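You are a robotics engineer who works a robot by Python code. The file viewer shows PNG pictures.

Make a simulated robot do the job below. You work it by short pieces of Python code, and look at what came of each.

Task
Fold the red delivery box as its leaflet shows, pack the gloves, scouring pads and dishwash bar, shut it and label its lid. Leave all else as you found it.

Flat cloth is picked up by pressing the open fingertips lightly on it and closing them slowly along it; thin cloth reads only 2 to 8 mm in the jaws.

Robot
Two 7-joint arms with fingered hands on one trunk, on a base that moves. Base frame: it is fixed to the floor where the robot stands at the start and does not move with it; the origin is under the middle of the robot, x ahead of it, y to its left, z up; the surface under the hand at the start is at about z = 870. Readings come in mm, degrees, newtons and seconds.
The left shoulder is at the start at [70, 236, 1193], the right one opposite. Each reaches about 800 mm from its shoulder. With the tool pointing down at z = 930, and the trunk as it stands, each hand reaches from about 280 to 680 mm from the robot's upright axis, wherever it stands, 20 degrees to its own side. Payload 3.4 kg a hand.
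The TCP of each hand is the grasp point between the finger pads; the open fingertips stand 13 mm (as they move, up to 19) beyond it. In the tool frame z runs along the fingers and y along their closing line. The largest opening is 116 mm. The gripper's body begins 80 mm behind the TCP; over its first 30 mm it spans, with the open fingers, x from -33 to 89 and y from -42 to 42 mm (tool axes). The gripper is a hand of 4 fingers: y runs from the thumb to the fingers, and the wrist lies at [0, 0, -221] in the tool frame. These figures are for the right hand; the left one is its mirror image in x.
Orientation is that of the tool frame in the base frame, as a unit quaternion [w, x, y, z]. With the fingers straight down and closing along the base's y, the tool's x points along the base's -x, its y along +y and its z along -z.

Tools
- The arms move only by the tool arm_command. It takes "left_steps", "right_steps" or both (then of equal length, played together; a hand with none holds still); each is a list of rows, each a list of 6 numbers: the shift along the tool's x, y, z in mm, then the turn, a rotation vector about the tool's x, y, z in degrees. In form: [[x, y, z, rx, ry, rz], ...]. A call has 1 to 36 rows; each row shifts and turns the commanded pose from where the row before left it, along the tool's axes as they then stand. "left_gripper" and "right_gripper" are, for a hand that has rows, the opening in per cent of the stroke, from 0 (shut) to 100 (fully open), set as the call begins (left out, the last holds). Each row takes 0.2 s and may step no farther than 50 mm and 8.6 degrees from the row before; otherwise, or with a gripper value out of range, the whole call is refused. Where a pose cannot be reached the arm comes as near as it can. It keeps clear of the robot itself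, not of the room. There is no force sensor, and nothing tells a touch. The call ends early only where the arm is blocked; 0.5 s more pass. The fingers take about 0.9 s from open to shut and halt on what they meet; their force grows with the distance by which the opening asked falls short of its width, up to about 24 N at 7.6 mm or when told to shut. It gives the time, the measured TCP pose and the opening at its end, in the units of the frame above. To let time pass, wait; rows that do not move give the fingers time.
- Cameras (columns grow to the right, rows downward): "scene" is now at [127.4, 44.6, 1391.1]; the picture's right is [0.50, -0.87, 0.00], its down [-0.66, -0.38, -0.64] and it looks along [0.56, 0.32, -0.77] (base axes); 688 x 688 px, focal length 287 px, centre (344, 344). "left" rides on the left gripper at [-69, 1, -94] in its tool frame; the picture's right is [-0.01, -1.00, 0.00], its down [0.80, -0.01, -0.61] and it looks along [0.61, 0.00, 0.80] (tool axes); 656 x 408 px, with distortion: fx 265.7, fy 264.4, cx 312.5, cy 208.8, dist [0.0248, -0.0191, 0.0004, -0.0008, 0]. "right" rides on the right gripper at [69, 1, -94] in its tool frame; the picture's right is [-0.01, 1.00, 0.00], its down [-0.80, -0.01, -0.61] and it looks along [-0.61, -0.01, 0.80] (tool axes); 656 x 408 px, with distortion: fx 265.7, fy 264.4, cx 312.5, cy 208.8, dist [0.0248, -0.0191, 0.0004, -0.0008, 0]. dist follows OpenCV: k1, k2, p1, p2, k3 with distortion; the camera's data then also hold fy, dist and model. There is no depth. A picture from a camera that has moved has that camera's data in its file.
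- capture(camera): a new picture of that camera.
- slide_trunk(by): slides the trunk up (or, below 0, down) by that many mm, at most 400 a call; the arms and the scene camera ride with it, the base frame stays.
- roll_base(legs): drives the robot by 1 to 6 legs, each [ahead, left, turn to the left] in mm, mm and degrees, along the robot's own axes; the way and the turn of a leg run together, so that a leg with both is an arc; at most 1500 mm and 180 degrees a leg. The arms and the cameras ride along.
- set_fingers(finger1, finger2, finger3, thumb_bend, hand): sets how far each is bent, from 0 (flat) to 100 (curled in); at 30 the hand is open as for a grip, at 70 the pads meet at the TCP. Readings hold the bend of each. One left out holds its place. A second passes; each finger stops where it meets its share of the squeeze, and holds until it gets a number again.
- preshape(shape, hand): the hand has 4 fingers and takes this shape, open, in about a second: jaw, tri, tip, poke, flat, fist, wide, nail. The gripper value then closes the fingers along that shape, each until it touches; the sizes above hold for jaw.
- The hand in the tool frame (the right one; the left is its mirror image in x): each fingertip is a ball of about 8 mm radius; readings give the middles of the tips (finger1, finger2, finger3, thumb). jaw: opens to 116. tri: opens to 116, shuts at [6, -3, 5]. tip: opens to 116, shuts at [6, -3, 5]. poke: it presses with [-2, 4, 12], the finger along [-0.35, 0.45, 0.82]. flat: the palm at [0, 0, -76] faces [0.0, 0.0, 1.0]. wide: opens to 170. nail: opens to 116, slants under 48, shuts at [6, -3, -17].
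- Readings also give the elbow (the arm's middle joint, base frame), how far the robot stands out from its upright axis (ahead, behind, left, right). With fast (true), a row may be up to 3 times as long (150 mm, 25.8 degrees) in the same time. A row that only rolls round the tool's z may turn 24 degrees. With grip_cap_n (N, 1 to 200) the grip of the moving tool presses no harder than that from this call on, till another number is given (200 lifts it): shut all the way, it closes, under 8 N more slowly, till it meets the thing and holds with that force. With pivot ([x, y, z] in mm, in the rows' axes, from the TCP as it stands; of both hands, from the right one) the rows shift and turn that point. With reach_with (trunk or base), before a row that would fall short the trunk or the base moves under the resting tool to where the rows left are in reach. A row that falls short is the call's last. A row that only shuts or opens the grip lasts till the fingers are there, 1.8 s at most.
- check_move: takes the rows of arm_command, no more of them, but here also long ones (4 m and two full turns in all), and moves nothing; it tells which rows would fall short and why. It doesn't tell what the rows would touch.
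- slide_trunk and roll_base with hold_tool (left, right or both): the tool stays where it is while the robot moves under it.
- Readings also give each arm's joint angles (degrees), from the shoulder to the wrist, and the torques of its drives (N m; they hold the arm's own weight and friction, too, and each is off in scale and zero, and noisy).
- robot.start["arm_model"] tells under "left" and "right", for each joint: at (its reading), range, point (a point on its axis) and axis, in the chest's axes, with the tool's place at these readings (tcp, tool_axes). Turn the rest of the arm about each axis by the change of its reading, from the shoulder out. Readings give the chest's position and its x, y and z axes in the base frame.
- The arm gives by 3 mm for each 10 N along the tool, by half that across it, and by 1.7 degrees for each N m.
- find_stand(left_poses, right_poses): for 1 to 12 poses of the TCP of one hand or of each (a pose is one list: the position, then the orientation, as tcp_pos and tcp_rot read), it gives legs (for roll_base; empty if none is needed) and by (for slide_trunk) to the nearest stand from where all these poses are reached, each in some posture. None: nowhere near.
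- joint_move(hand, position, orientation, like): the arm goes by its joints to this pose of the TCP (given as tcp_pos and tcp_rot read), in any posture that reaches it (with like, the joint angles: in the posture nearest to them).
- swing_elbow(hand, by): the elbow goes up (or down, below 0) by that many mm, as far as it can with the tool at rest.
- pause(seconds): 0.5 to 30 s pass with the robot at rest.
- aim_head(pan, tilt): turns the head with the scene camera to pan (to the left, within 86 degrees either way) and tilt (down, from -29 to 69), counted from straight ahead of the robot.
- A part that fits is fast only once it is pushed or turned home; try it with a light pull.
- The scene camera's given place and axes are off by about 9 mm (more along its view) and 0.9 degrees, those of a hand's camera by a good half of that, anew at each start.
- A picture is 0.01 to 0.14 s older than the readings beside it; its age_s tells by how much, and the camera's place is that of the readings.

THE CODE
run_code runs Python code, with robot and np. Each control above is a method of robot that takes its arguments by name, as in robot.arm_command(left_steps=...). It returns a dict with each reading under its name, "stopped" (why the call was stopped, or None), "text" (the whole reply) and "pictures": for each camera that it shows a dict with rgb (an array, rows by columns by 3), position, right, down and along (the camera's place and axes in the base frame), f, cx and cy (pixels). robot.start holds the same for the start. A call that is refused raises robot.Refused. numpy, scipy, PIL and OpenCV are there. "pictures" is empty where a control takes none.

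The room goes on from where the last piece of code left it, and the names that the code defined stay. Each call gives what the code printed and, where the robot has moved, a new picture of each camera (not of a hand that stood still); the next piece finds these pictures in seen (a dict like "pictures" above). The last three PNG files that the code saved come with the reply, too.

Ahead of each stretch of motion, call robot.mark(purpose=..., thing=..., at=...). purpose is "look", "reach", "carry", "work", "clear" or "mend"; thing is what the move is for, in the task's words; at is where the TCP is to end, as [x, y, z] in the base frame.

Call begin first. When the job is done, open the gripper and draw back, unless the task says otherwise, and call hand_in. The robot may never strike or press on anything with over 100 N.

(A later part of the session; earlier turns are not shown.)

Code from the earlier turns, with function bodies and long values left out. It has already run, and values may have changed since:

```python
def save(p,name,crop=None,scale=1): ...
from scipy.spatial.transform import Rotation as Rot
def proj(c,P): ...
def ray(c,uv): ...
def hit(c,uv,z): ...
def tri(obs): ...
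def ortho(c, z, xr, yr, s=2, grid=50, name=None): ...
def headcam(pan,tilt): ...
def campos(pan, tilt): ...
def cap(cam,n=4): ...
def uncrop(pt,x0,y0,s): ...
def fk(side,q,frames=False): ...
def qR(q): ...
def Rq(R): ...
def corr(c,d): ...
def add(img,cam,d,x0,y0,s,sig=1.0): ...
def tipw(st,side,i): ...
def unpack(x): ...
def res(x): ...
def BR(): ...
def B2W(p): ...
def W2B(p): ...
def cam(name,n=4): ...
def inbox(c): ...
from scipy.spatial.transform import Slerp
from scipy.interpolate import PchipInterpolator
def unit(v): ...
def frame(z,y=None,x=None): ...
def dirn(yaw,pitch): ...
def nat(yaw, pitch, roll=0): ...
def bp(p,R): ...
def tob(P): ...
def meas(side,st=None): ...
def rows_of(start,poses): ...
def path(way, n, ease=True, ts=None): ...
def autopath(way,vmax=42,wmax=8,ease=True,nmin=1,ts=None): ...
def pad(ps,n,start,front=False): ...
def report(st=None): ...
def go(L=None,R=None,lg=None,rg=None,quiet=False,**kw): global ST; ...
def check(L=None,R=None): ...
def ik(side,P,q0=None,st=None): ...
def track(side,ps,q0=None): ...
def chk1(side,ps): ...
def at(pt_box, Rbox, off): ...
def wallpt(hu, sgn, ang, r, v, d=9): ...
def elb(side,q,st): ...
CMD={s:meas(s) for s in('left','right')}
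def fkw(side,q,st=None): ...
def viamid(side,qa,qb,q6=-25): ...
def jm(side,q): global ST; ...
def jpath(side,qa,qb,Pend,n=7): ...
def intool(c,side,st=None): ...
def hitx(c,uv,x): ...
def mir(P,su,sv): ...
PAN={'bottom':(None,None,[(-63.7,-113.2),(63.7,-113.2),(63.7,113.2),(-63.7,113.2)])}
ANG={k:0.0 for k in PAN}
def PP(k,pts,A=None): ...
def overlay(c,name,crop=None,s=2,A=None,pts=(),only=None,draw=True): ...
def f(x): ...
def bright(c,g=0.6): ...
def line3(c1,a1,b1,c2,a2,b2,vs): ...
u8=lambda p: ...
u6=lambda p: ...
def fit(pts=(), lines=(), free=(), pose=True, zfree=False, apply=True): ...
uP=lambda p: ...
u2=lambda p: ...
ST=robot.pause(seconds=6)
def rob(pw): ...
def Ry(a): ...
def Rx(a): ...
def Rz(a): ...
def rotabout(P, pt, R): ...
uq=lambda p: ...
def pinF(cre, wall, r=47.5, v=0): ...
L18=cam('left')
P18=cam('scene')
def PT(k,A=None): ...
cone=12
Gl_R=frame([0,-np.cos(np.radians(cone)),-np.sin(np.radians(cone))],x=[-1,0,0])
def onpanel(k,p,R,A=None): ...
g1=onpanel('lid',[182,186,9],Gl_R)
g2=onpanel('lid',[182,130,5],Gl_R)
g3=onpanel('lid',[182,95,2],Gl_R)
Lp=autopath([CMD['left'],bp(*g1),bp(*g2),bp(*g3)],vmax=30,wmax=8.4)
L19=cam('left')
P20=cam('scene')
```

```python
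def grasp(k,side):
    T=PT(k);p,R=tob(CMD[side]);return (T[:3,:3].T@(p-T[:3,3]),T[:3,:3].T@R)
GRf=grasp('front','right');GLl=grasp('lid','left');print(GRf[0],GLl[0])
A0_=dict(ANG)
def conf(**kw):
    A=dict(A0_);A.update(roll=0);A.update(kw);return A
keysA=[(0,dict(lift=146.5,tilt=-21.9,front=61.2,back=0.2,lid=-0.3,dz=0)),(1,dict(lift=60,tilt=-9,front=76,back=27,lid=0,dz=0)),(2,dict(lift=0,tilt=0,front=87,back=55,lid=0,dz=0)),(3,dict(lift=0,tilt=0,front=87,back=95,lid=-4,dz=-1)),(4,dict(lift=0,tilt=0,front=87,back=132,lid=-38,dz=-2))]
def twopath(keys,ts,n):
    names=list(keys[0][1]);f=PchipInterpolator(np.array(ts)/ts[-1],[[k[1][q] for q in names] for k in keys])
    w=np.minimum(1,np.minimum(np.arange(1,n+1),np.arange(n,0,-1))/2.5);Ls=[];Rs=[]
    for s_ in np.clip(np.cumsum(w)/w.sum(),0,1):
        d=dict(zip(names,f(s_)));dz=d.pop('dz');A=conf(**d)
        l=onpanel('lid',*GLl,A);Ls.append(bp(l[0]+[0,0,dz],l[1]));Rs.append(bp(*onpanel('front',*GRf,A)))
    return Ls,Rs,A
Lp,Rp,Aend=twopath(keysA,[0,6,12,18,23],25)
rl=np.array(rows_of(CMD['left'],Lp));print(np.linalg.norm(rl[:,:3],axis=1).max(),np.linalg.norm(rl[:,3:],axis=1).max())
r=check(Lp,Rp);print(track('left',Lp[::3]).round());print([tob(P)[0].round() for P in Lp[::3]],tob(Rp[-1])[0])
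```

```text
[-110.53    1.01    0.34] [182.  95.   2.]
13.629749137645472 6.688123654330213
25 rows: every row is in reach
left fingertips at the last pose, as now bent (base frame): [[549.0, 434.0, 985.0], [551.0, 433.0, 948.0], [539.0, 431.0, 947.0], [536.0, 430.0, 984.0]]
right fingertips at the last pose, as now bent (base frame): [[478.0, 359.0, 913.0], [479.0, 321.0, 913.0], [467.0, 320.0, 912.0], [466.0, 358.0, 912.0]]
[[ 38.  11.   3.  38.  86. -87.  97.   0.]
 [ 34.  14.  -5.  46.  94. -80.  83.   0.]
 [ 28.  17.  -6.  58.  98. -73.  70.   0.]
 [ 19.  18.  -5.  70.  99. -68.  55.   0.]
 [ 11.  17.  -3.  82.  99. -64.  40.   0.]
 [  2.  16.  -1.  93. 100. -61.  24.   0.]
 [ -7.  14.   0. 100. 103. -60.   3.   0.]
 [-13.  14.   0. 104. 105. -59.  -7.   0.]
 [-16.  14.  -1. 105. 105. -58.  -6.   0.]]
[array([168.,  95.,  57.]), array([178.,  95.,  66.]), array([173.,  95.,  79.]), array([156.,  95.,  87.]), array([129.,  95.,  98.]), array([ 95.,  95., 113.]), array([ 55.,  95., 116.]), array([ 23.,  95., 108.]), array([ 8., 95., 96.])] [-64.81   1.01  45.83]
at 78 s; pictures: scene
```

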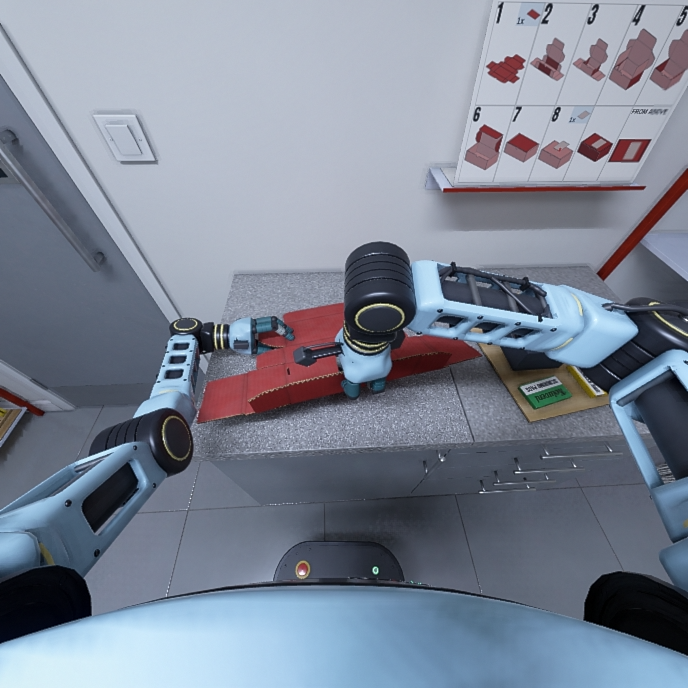

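```python
kk=[keysA[0],keysA[1],keysA[2],(3,dict(lift=0,tilt=0,front=87,back=82,lid=-2,dz=-1))]
Lp,Rp,Aend=twopath(kk,[0,6,12,16],17)
robot.mark(purpose="work",thing="red delivery box (fold the back wall up)",at=list(map(float,Lp[-1][0])))
go(L=Lp,R=Rp)
ANG.update(Aend)
L21=cam('left');P21=cam('scene');R21=cam('right')
overlay(L21,'a.png',s=1.6);overlay(P21,'b.png',(170,270,490,500),4);overlay(R21,'c.png',s=1.6)
```

```text
t 82.4 stopped None
left tcp(box) [ 79.09  96.81 117.9 ] err(box) [0.34 1.81 2.48] rot err [-0.03 -0.33  0.13] w 0.0 jaw [70.0, 70.0, 72.0, 72.0]
   tips tool [[-18.5, 6.8, 4.3], [18.9, 8.1, 4.4], [19.4, -5.4, 2.9], [-18.9, -4.4, 3.7]]
   tips box [[89.6, 94.1, 134.9], [84.6, 94.2, 97.8], [71.2, 92.8, 99.6], [78.8, 92.3, 137.1]]
   q [1.8, -8.5, 19.2, 97.2, 78.5, -82.8, 15.8] tau [2.26, -0.72, -1.73, 2.94, -0.26, -1.1, 0.06]
right tcp(box) [-65.97  -0.13  45.7 ] err(box) [-1.16 -1.14 -0.13] rot err [0.06 0.17 0.11] w 0.0 jaw [71.0, 71.0, 71.0, 72.0]
   tips tool [[19.0, 7.0, 4.5], [-20.0, 7.1, 4.0], [-17.9, -5.1, 4.0], [18.1, -6.0, 4.6]]
   tips box [[-58.7, 18.9, 42.0], [-58.3, -20.1, 42.4], [-70.5, -18.1, 41.2], [-71.6, 17.9, 40.5]]
   q [65.5, 25.6, -89.1, 110.2, 60.4, -86.3, 68.7] tau [12.32, 0.08, 8.02, 1.47, -1.05, 0.44, 0.26]
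at 82 s; pictures: scene, right, left, a.png, b.png, c.png
```

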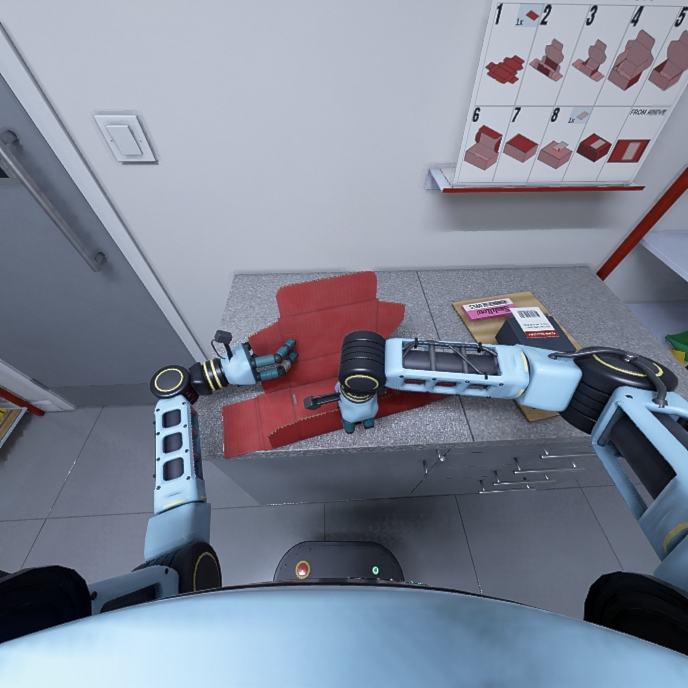

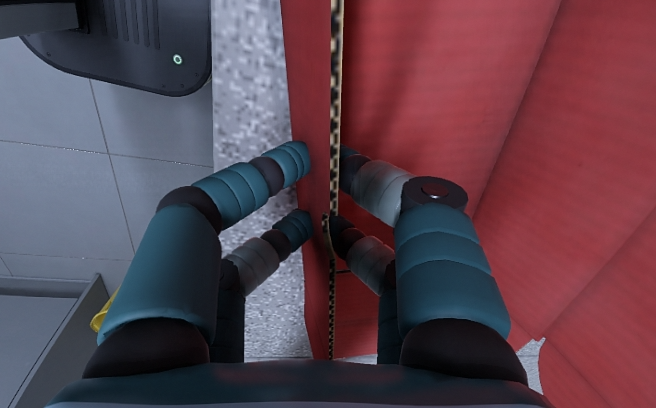

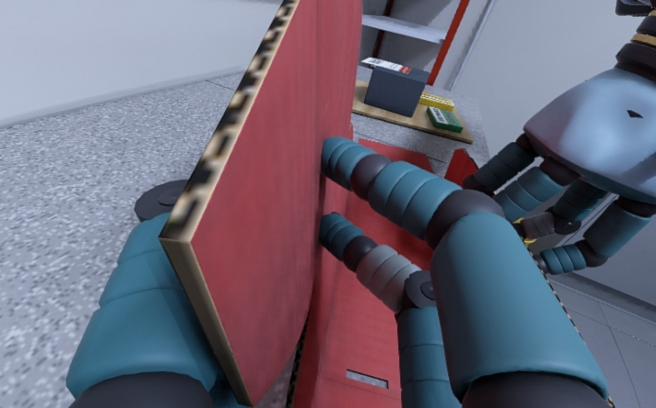

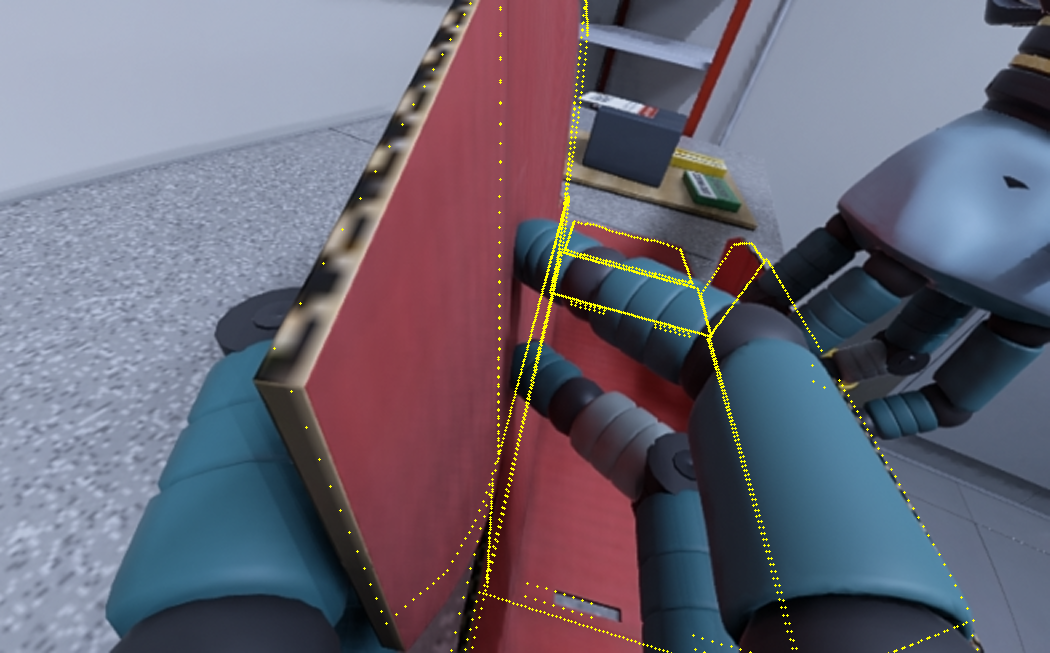

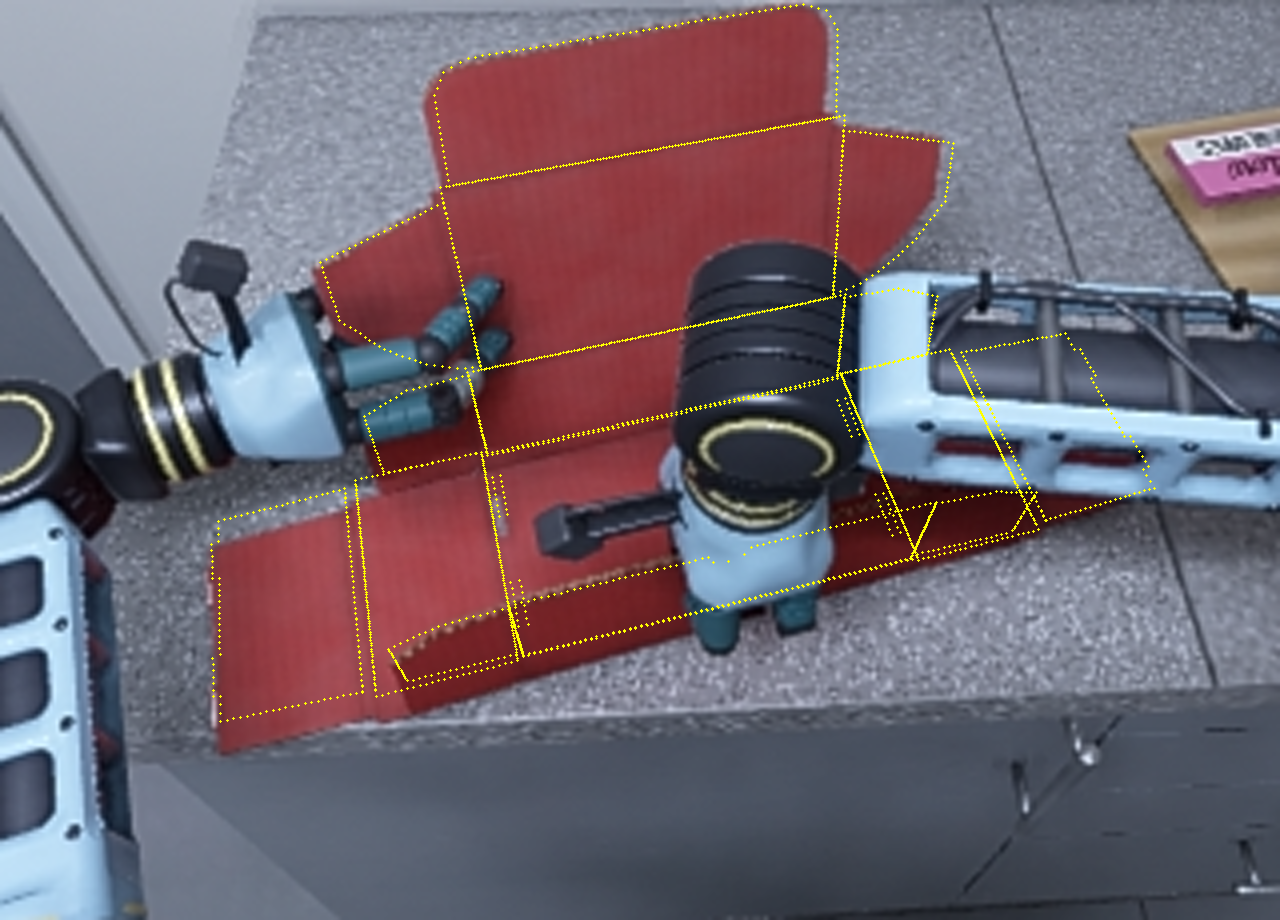

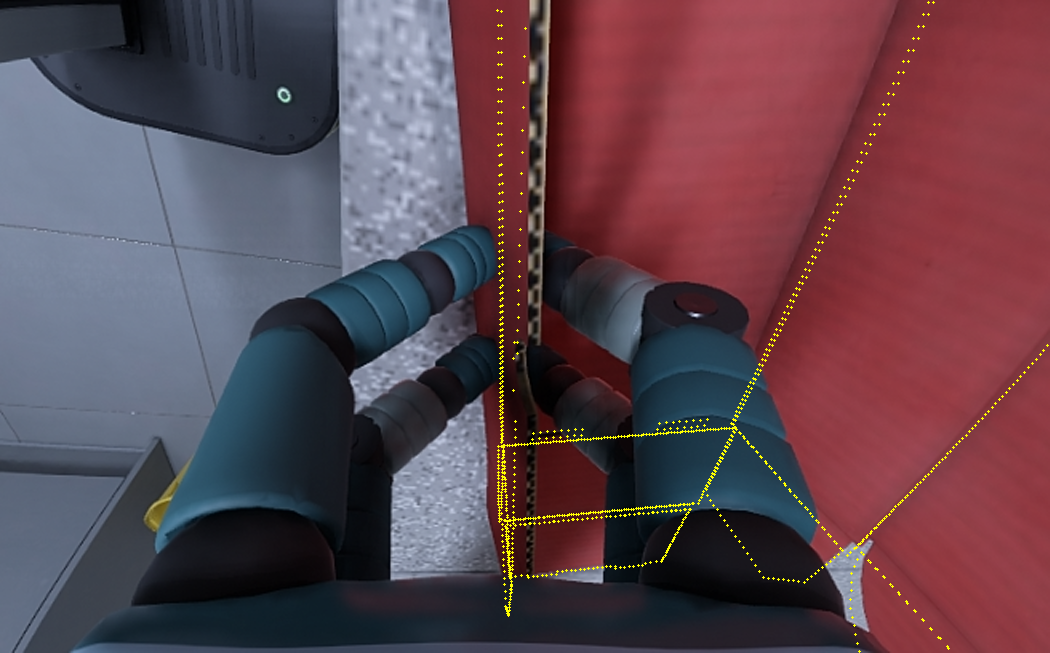

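```python
u4=lambda p:uncrop(p,170,270,4);u16=lambda p:uncrop(p,0,0,1.6)
ANG.update(front=100,back=72,lid=8)
fit([(P21,'inL',(58,264.4),u4((211,545))),(P21,'inL',(-58,264.4),u4((220,754))),(P21,'wingL',(232,166),u4((315,267))),(P21,'wingR',(232,-166),u4((941,142))),(P21,'earFL',(-119.5,170),u4((390,655))),(P21,'bottom',(20.6,107),u4((503,535))),
(L21,'bottom',(47,107),u16((555,597))),(L21,'bottom',(20.6,107),u16((621,614))),(L21,'wingL',(232,166),u16((305,387))),(L21,'wingL',(193,166),u16((404,648))),(R21,'lid',(139,-103),u16((872,541)))],
[(R21,'front',(-137.2,0),(-137.2,110),u16((548,50))),(R21,'front',(-137.2,0),(-137.2,110),u16((545,230))),(R21,'bottom',(63.7,0),(63.7,110),u16((895,0))),(R21,'bottom',(63.7,0),(63.7,110),u16((790,270)))],free=['front','back','lid','wingL'])
overlay(P21,'b.png',(170,270,490,500),4);overlay(R21,'c.png',s=1.6);report()
print(grasp('front','right'),grasp('lid','left'))
```

```text
shift(box) [-8.9  -1.62  0.  ] turn 1.47 {'front': np.float64(98.2), 'back': np.float64(71.2), 'lid': np.float64(7.9), 'wingL': np.float64(4.6)}
 res [ 1.9  0.1  1.8 -1.   1.3  0.4  0.4 -1.8  1.3 -0.7  1.4 -0.5 -0.  -0.2 -0.8  0.8 -0.2  7.8  0.5 -4.1 -1.  -0.  -0.7  1.  -2.1  0.2]
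{'o': array([527.19, 338.45, 869.8 ]), 'th': np.float64(3.4067704612591596)}
t 82.4 stopped None
left tcp(box) [ 90.49  96.14 117.9 ] err(box) [0.39 1.8  2.48] rot err [-0.04 -0.33  0.13] w 0.0 jaw [70.0, 70.0, 72.0, 72.0]
   tips tool [[-18.5, 6.8, 4.3], [18.9, 8.1, 4.4], [19.4, -5.4, 2.9], [-18.9, -4.4, 3.7]]
   tips box [[101.0, 93.1, 134.9], [96.0, 93.4, 97.8], [82.5, 92.4, 99.6], [90.1, 91.6, 137.1]]
   q [1.8, -8.5, 19.2, 97.2, 78.5, -82.8, 15.8] tau [2.26, -0.72, -1.73, 2.94, -0.26, -1.1, 0.06]
right tcp(box) [-57.01   2.95  45.7 ] err(box) [-1.19 -1.11 -0.13] rot err [0.07 0.17 0.11] w 0.0 jaw [71.0, 71.0, 71.0, 72.0]
   tips tool [[19.0, 7.0, 4.5], [-20.0, 7.1, 4.0], [-17.9, -5.1, 4.0], [18.1, -6.0, 4.6]]
   tips box [[-49.3, 21.8, 42.0], [-49.9, -17.2, 42.4], [-62.0, -14.9, 41.2], [-62.2, 21.1, 40.5]]
   q [65.5, 25.6, -89.1, 110.2, 60.4, -86.3, 68.7] tau [12.32, 0.08, 8.02, 1.47, -1.05, 0.44, 0.26]
(array([-111.18,    4.05,    0.07]), array([[-0.  , -0.25,  0.97],
       [ 1.  , -0.02, -0.  ],
       [ 0.02,  0.97,  0.25]])) (array([183.71,  94.34,   5.26]), array([[-1.  ,  0.02, -0.  ],
       [ 0.  ,  0.18, -0.98],
       [-0.02, -0.98, -0.18]]))
at 82 s; pictures: b.png, c.png
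```

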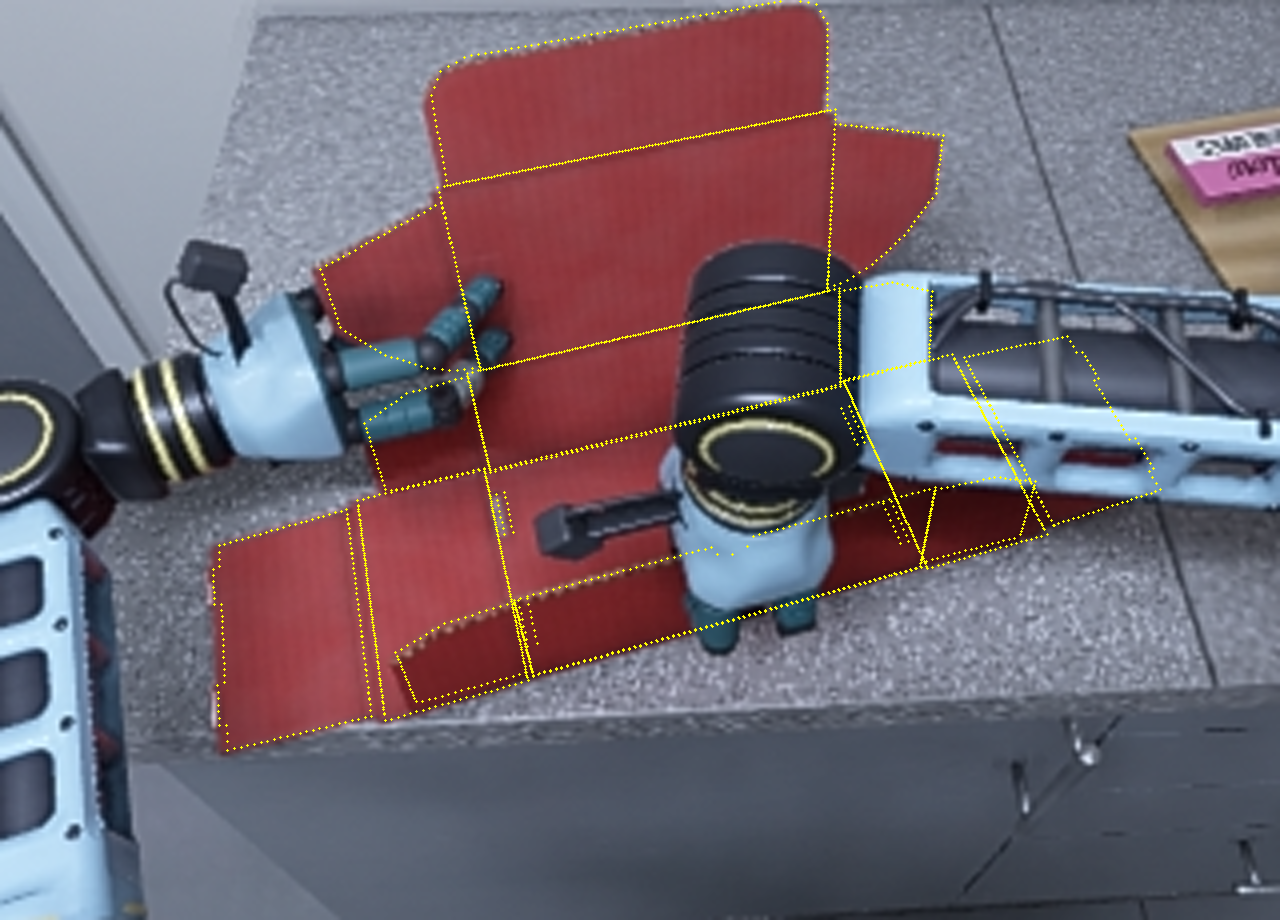

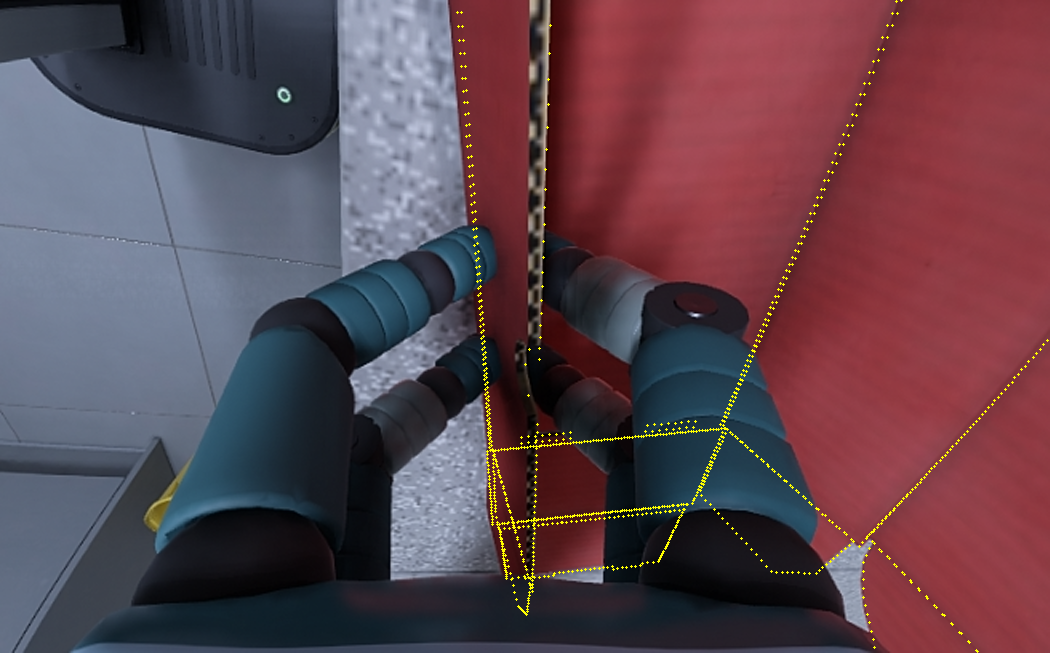

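```python
def graspm(k,side):
    T=PT(k);p,R=tob(meas(side));return (T[:3,:3].T@(p-T[:3,3]),T[:3,:3].T@R)
GLl=(graspm('lid','left')[0],grasp('lid','left')[1]);print(GLl[0])
A0_=dict(ANG)
way=[CMD['left']]
for b_,l_ in((90,2),(107,-5),(122,-21),(136,-39)):
    l=onpanel('lid',*GLl,conf(back=b_,lid=l_));way.append(bp(l[0]+[0,-1,-2.5],l[1]))
Lp=autopath(way,vmax=13,wmax=5);print(len(Lp),chk1('left',Lp),tob(Lp[-1])[0])
pr,Rr=tob(CMD['right']);Rp=path([CMD['right'],bp(pr+[2,0,0],Ry(-3)@Rr)],len(Lp))
robot.mark(purpose="work",thing="red delivery box (fold the back wall past upright)",at=list(map(float,Lp[-1][0])))
go(L=Lp,R=Rp)
ANG.update(back=136,lid=-39)
L22=cam('left');P22=cam('scene');R22=cam('right')
overlay(L22,'a.png',s=1.6);overlay(P22,'b.png',(170,270,490,500),4);overlay(R22,'c.png',s=1.6)
```

```text
[186.22  96.14   5.35]
14 every row is in reach [-1.45 95.14 95.43]
t 85.7 stopped None
left tcp(box) [-0.96 96.38 98.  ] err(box) [0.49 1.23 2.57] rot err [-0.26 -1.35  0.18] w 0.0 jaw [71.0, 68.0, 73.0, 70.0]
   tips tool [[-19.5, 5.6, 4.9], [19.2, 10.3, 4.2], [19.6, -2.1, 3.1], [-17.5, -6.0, 4.7]]
   tips box [[2.2, 92.6, 118.3], [12.9, 94.2, 80.8], [0.7, 92.9, 78.4], [-8.7, 90.6, 114.5]]
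   q [-17.6, -8.5, 13.2, 107.9, 88.2, -77.5, -10.8] tau [-0.64, -0.93, -1.91, 3.25, -0.18, -1.06, 0.61]
right tcp(box) [-55.74   2.37  46.5 ] err(box) [-1.92 -1.69  0.67] rot err [0.03 0.49 0.28] w 0.4 jaw [71.0, 70.0, 71.0, 71.0]
   tips tool [[18.9, 5.6, 4.5], [-20.0, 7.1, 4.0], [-17.9, -5.1, 4.0], [18.1, -6.5, 3.9]]
   tips box [[-49.3, 21.2, 42.9], [-48.4, -17.7, 43.6], [-60.4, -15.5, 41.7], [-61.3, 20.6, 41.7]]
   q [65.3, 26.4, -89.7, 111.8, 57.3, -85.2, 69.8] tau [12.46, -0.92, 8.69, 1.34, -1.33, 1.01, 0.33]
at 86 s; pictures: scene, left, a.png, b.png, c.png
```

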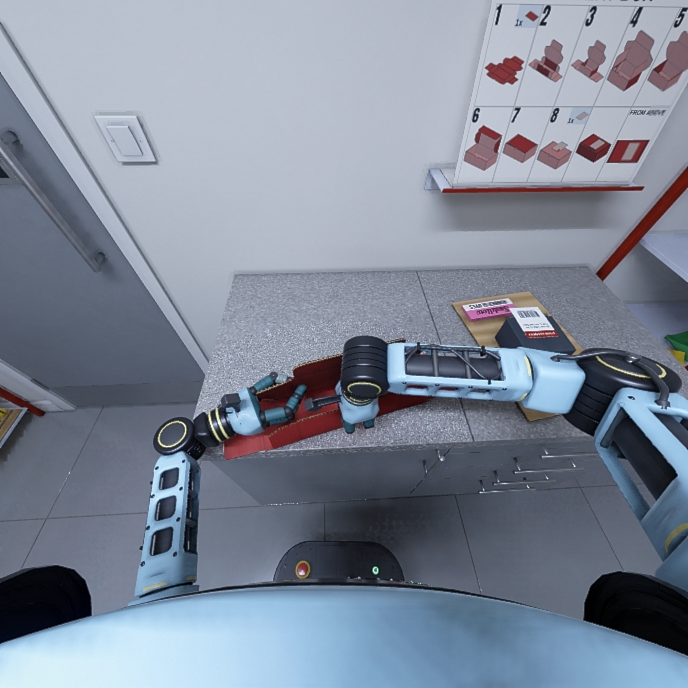

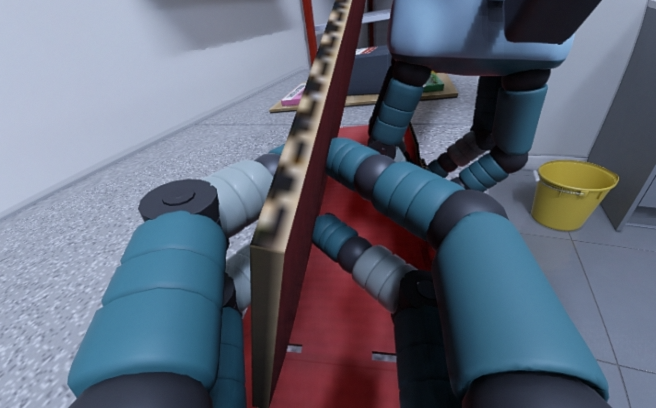

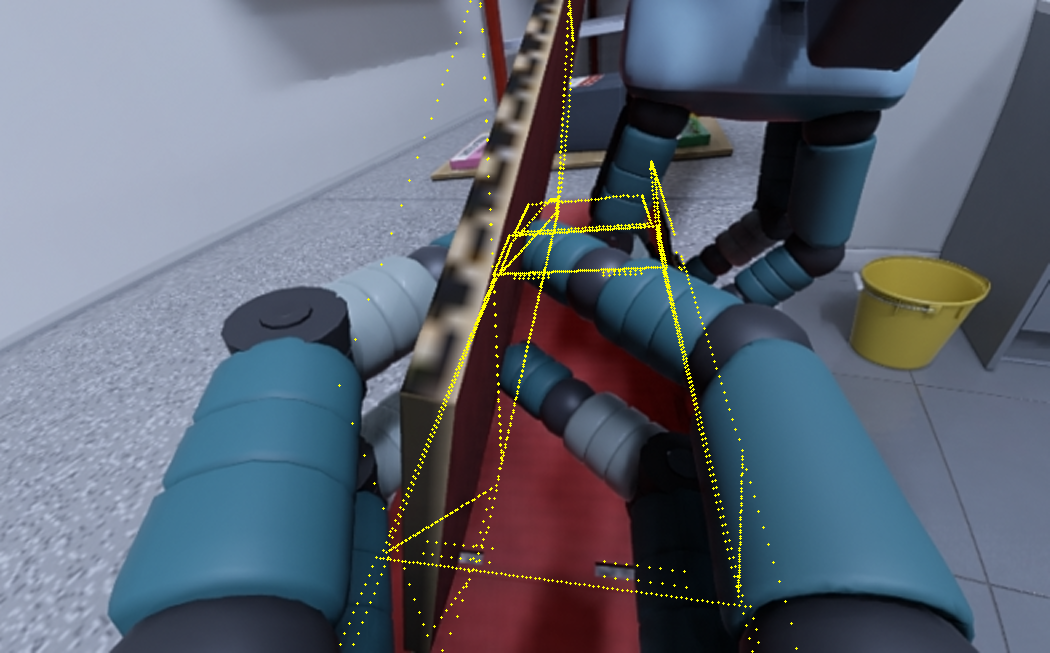

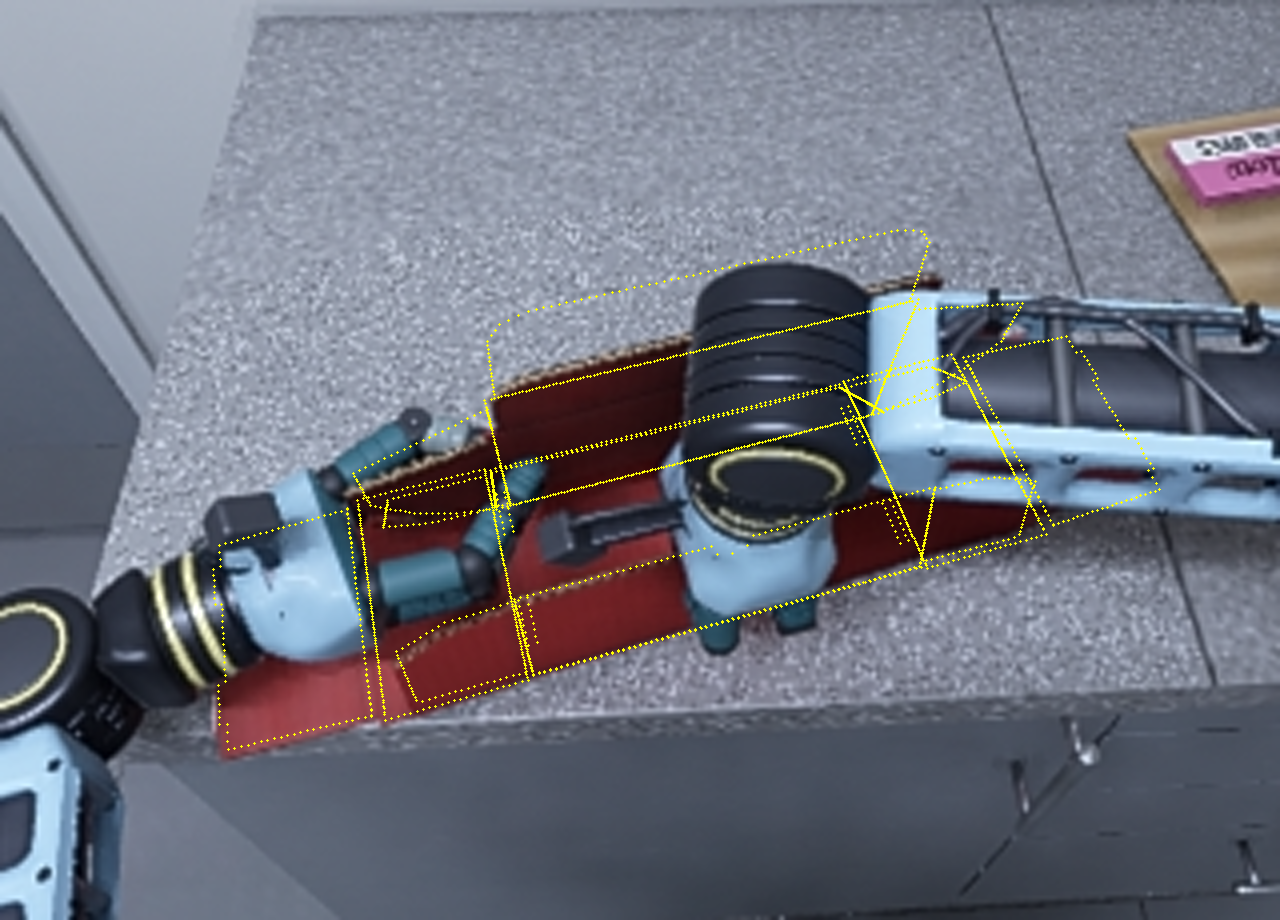

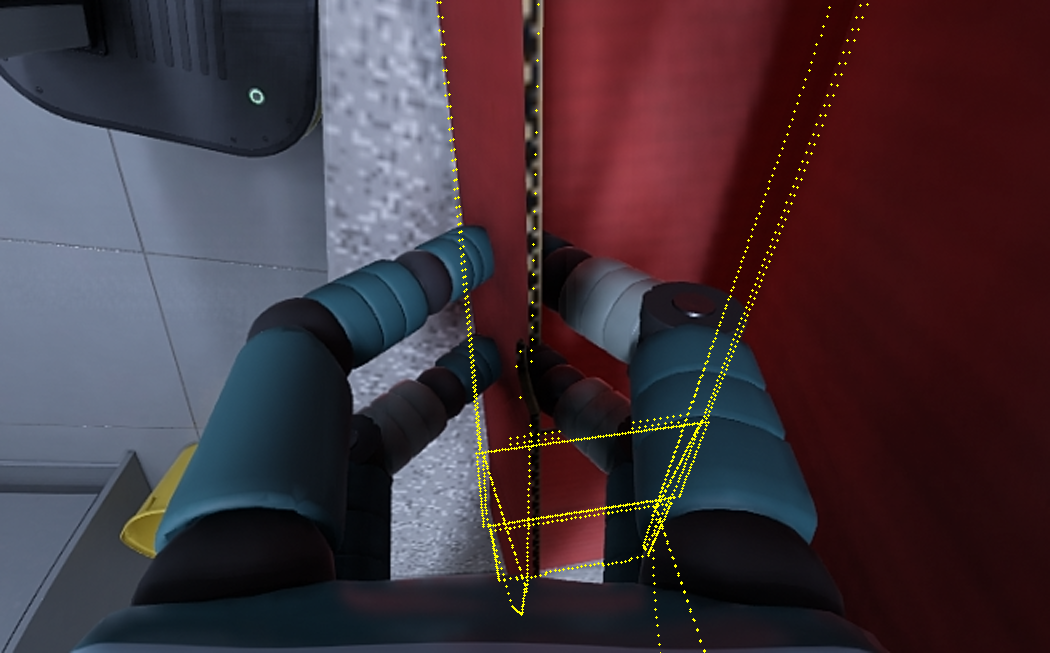

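```python
l=onpanel('lid',*GLl,conf(back=142,lid=-50))
go(L=path([CMD['left'],bp(l[0]+[0,-1,-2.5],l[1])],3))
L23=cam('left');P23=cam('scene');ST23=ST
ANG.update(back=141,lid=-40);overlay(P23,'b.png',(170,270,490,500),4)
A0_=dict(ANG)
way=[CMD['left']]
for b_,l_,dz in((122,-34,-2),(103,-24,-1),(84,-16,-0.5)):
    l=onpanel('lid',*GLl,conf(back=b_,lid=l_));way.append(bp(l[0]+[0,-1,dz],l[1]))
Lp=autopath(way,vmax=18,wmax=6);print(len(Lp),chk1('left',Lp),tob(Lp[-1])[0])
pr,Rr=tob(CMD['right']);Rp=path([CMD['right'],bp(pr+[-7,0,0],Ry(4)@Rr)],len(Lp))
robot.mark(purpose="work",thing="red delivery box (let the back wall rise)",at=list(map(float,Lp[-1][0])))
go(L=Lp,R=Rp)
ANG.update(back=84,lid=-16,front=88)
L24=cam('left');P24=cam('scene');R24=cam('right')
overlay(L24,'a.png',s=1.6);overlay(P24,'c.png',(170,240,490,500),4)
```

```text
t 86.9 stopped None
left tcp(box) [-2.03 96.94 94.4 ] err(box) [0.25 1.8  3.89] rot err [-0.43 -1.53 -0.07] w 0.0 jaw [71.0, 68.0, 73.0, 70.0]
   tips tool [[-19.5, 5.6, 4.9], [18.8, 11.1, 4.8], [19.0, -1.2, 2.1], [-18.1, -7.0, 4.1]]
   tips box [[2.8, 93.2, 114.4], [11.2, 94.2, 76.6], [-1.3, 94.6, 75.4], [-9.6, 91.7, 112.0]]
   q [-17.8, -8.3, 13.1, 107.9, 87.7, -77.4, -6.1] tau [-2.06, 0.03, -2.43, 0.79, -1.17, -1.54, 0.75]
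right tcp(box) [-55.64   2.36  46.5 ] err(box) [-1.82 -1.69  0.67] rot err [0.03 0.49 0.28] w 0.3 jaw [71.0, 71.0, 71.0, 71.0]
   tips tool [[18.9, 5.6, 4.5], [-20.0, 7.1, 4.0], [-17.9, -5.1, 4.0], [18.1, -6.5, 3.9]]
   tips box [[-49.2, 21.2, 42.9], [-48.3, -17.7, 43.6], [-60.3, -15.5, 41.7], [-61.2, 20.6, 41.7]]
   q [65.3, 26.4, -89.7, 111.8, 57.3, -85.2, 69.8] tau [12.37, -0.77, 8.7, 1.42, -1.3, 1.14, 0.34]
8 every row is in reach [ 83.85  95.14 119.42]
t 89.4 stopped None
left tcp(box) [ 83.69  96.45 120.4 ] err(box) [-0.16  1.3   0.98] rot err [-0.03 -0.18 -0.19] w 0.0 jaw [71.0, 70.0, 72.0, 71.0]
   tips tool [[-19.5, 5.6, 4.9], [18.6, 8.0, 3.8], [18.9, -3.6, 4.4], [-19.3, -6.3, 4.6]]
   tips box [[96.6, 92.5, 136.3], [85.1, 94.2, 100.0], [74.4, 91.6, 103.7], [85.5, 90.7, 140.3]]
   q [-1.0, -1.8, 13.2, 100.0, 82.5, -77.5, 30.0] tau [6.34, 0.39, -0.52, 5.18, 1.06, 0.08, 0.01]
right tcp(box) [-61.46   3.91  46.8 ] err(box) [-0.64 -0.14  0.97] rot err [-0.07 -0.01  0.34] w 0.0 jaw [71.0, 71.0, 71.0, 71.0]
   tips tool [[18.9, 5.6, 4.5], [-19.3, 5.9, 2.1], [-19.2, -6.7, 3.6], [17.9, -5.8, 3.7]]
   tips box [[-55.2, 22.7, 42.8], [-55.6, -15.5, 45.2], [-68.1, -15.2, 42.6], [-66.7, 21.9, 42.6]]
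   q [65.3, 25.5, -88.8, 110.4, 60.8, -87.1, 68.8] tau [9.97, -0.28, 6.39, 2.33, -0.03, 0.2, 0.11]
at 89 s; pictures: scene, right, left, b.png, a.png, c.png
```

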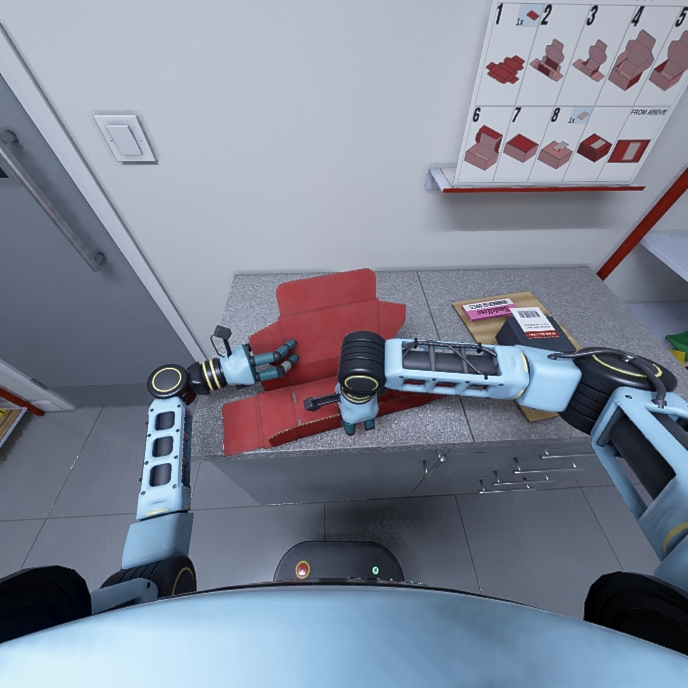

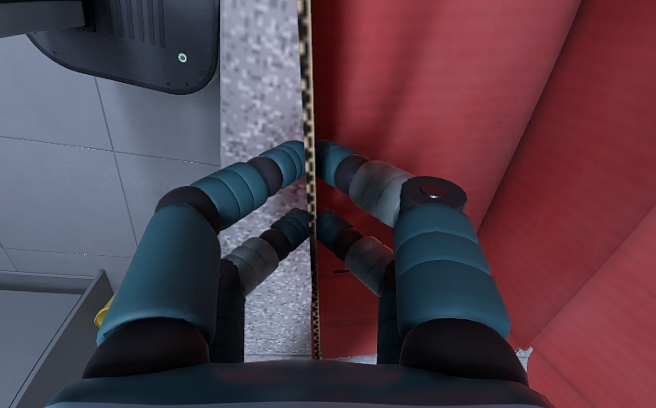

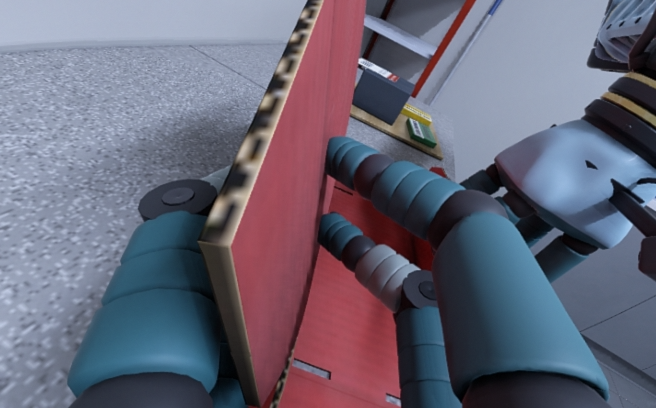

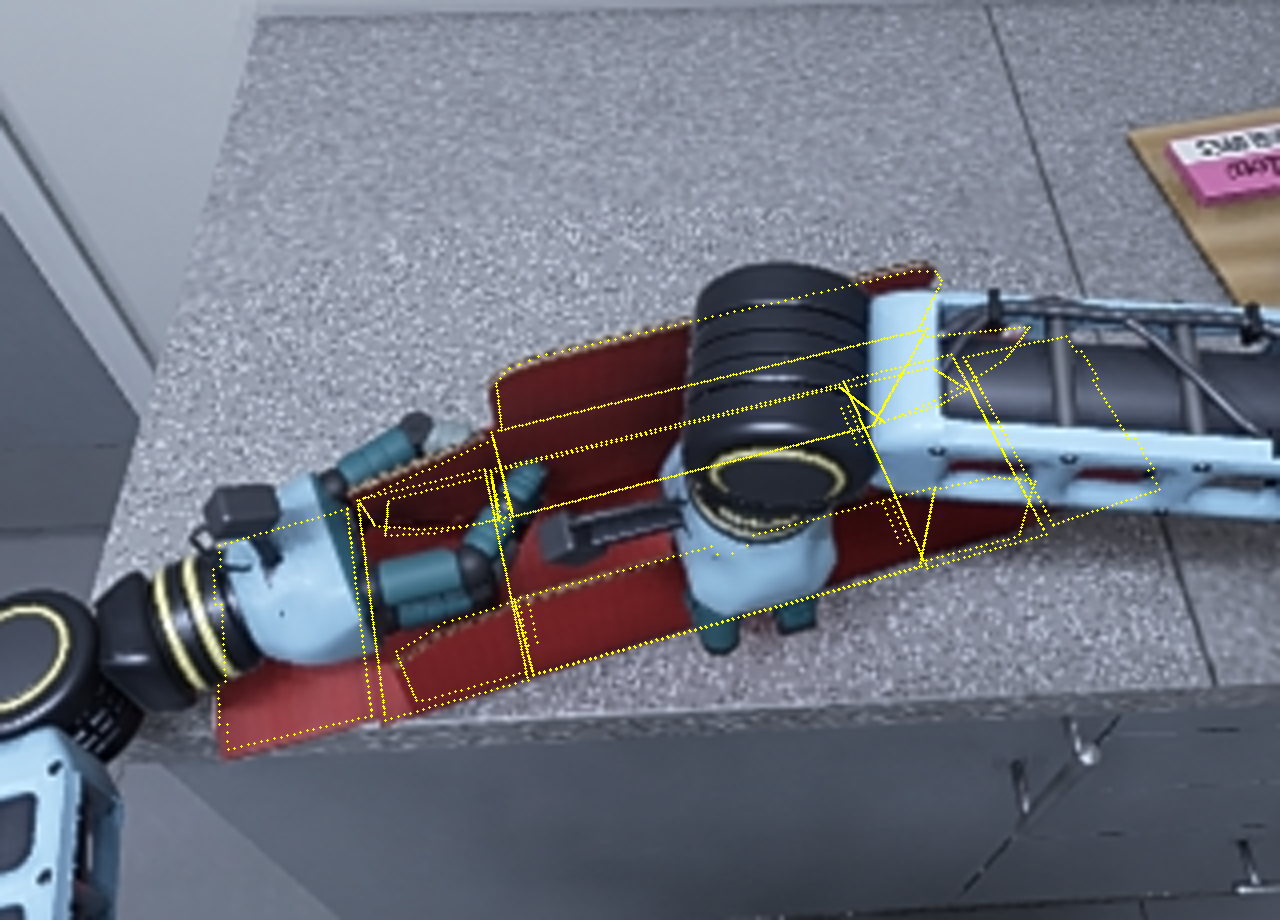

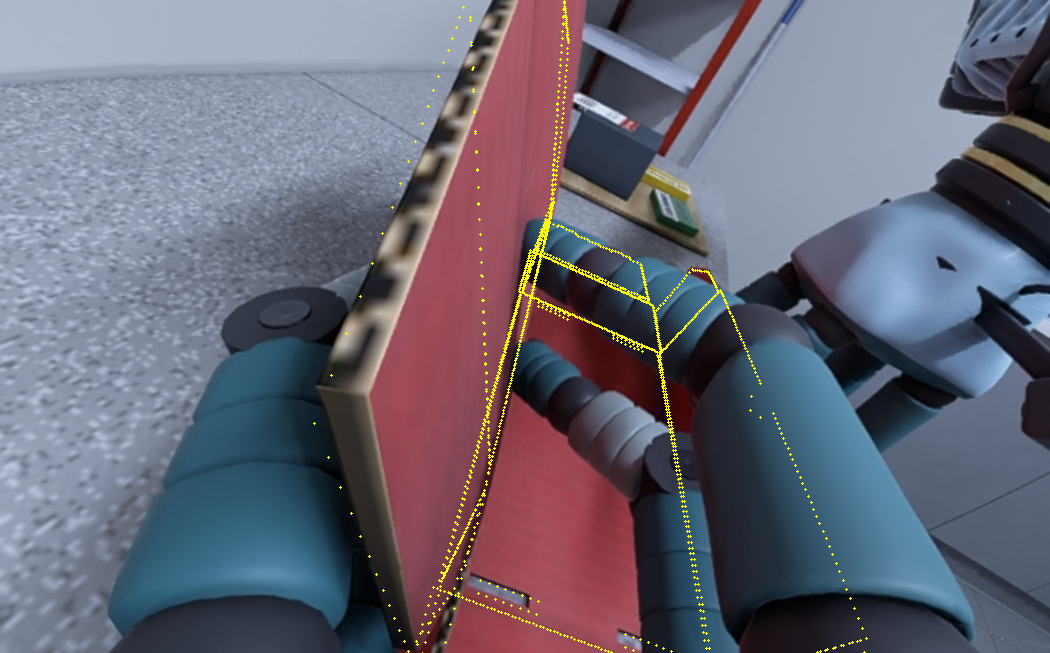

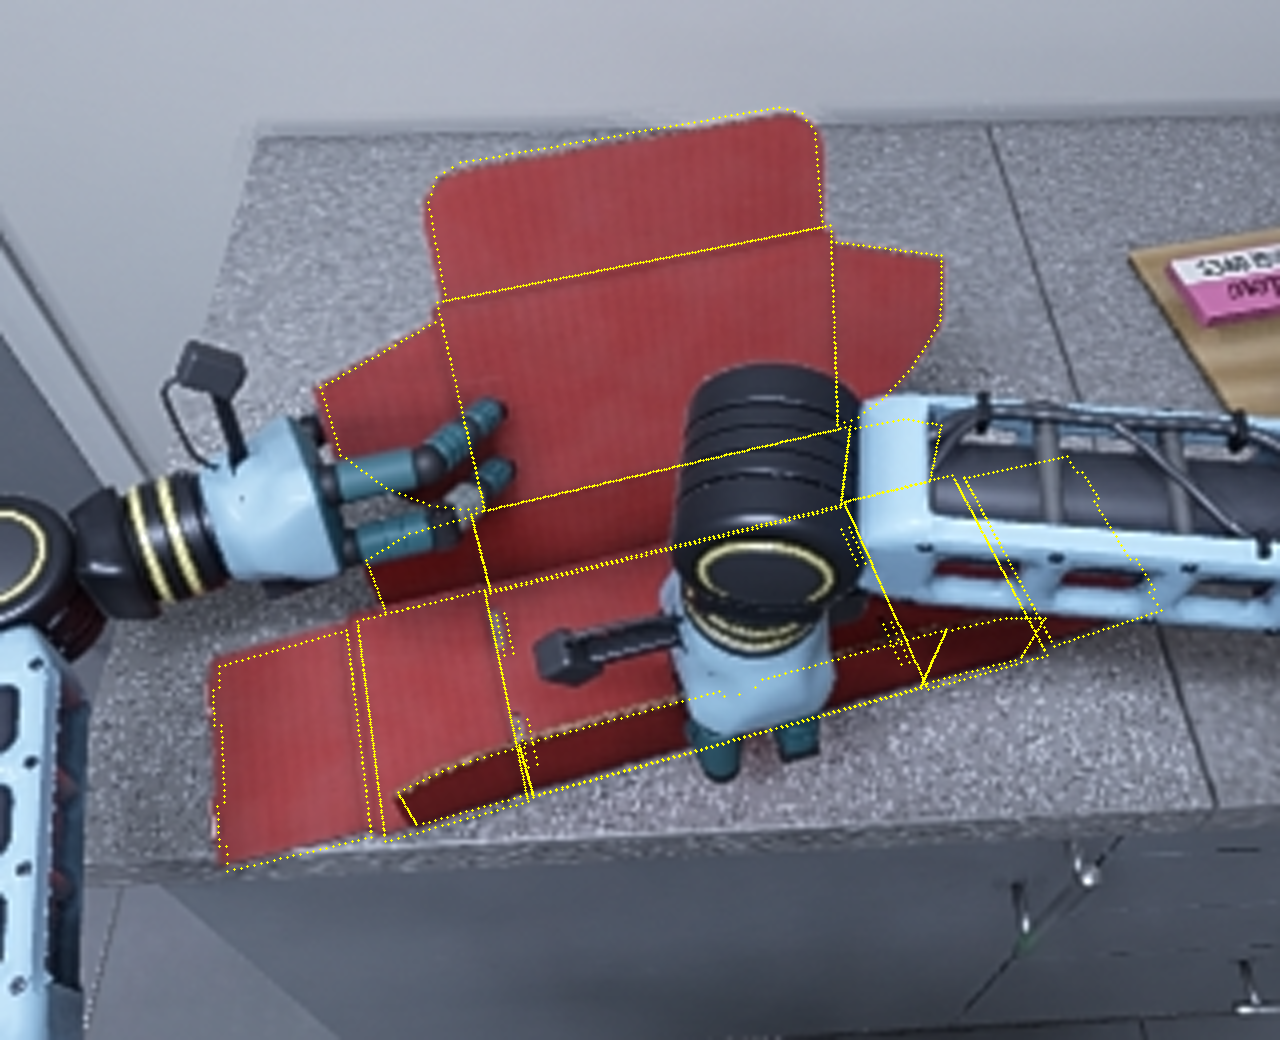

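```python
RLe=frame(dirn(-90,10),x=[0,0,-1])
E0=bp([3,200,39],RLe)
pl,Rl=tob(CMD['left'])
Lp=autopath([CMD['left'],bp(pl+[-6,55,-2],Rl),bp([50,198,88],Slerp([0,1],Rot.from_matrix([Rl,RLe]))(0.5).as_matrix()),E0],vmax=32,wmax=7)
pr,Rr=tob(CMD['right'])
Rp=autopath([CMD['right'],bp([-66,-30,38],nat(0,85)),bp([-66,-58,24],nat(0,85))],vmax=14)
Rp=pad(Rp,len(Lp),CMD['right'],front=True) if len(Rp)<len(Lp) else Rp
print(len(Lp),len(Rp));r=check(Lp,Rp)
if 'fall short' not in r['text']:
    robot.mark(purpose="reach",thing="red delivery box (left ears)",at=list(map(float,E0[0])))
    ST=robot.preshape(shape='wide',hand='left')
    go(L=Lp,R=Rp,rg=28)
    L25=cam('left');P25=cam('scene');R25=cam('right')
    ANG.update(back=80,lid=-12,front=81,wingL=3)
    overlay(L25,'a.png',s=2);overlay(P25,'b.png',(170,240,490,500),4);overlay(R25,'c.png',s=2)
```

```text
8 8
8 rows: every row is in reach
left fingertips at the last pose, as now bent (base frame): [[525.0, 531.0, 926.0], [526.0, 538.0, 889.0], [514.0, 537.0, 889.0], [513.0, 531.0, 926.0]]
right fingertips at the last pose, as now bent (base frame): [[470.0, 296.0, 891.0], [472.0, 258.0, 892.0], [461.0, 258.0, 890.0], [458.0, 295.0, 890.0]]
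t 92.7 stopped None
left tcp(box) [  3.15 200.82  38.1 ] err(box) [ 0.15  0.82 -0.9 ] rot err [-0.01  0.04  0.05] w 165.8 wide [0.0, 0.0, 0.0, 11.0]
   tips tool [[-18.8, 93.5, -13.3], [19.3, 94.9, -13.8], [18.8, -91.7, -12.2], [-18.8, -90.6, -11.0]]
   tips box [[96.7, 210.7, 58.9], [98.0, 217.8, 21.4], [-88.6, 216.0, 21.8], [-87.4, 208.3, 58.6]]
   q [-12.3, 6.8, 22.0, 95.6, 90.7, -93.4, -4.1] tau [3.98, 3.24, 1.09, 5.0, 0.89, -0.04, 0.04]
right tcp(box) [-65.92 -59.14  24.1 ] err(box) [ 0.08 -1.14  0.1 ] rot err [ 0.01 -0.19  0.  ] w 33.2 jaw [59.0, 59.0, 59.0, 58.0]
   tips tool [[18.6, 23.7, 3.7], [-18.2, 23.9, 4.0], [-18.3, -23.6, 5.4], [18.5, -24.0, 4.8]]
   tips box [[-42.0, -40.5, 22.6], [-41.8, -77.3, 22.3], [-88.9, -77.4, 16.6], [-89.4, -40.6, 17.2]]
   q [64.6, 36.9, -90.6, 113.0, 60.3, -81.2, 61.1] tau [10.38, 0.91, 6.32, 2.24, 0.0, -0.12, 0.11]
at 93 s; pictures: scene, right, left, a.png, b.png, c.png
```

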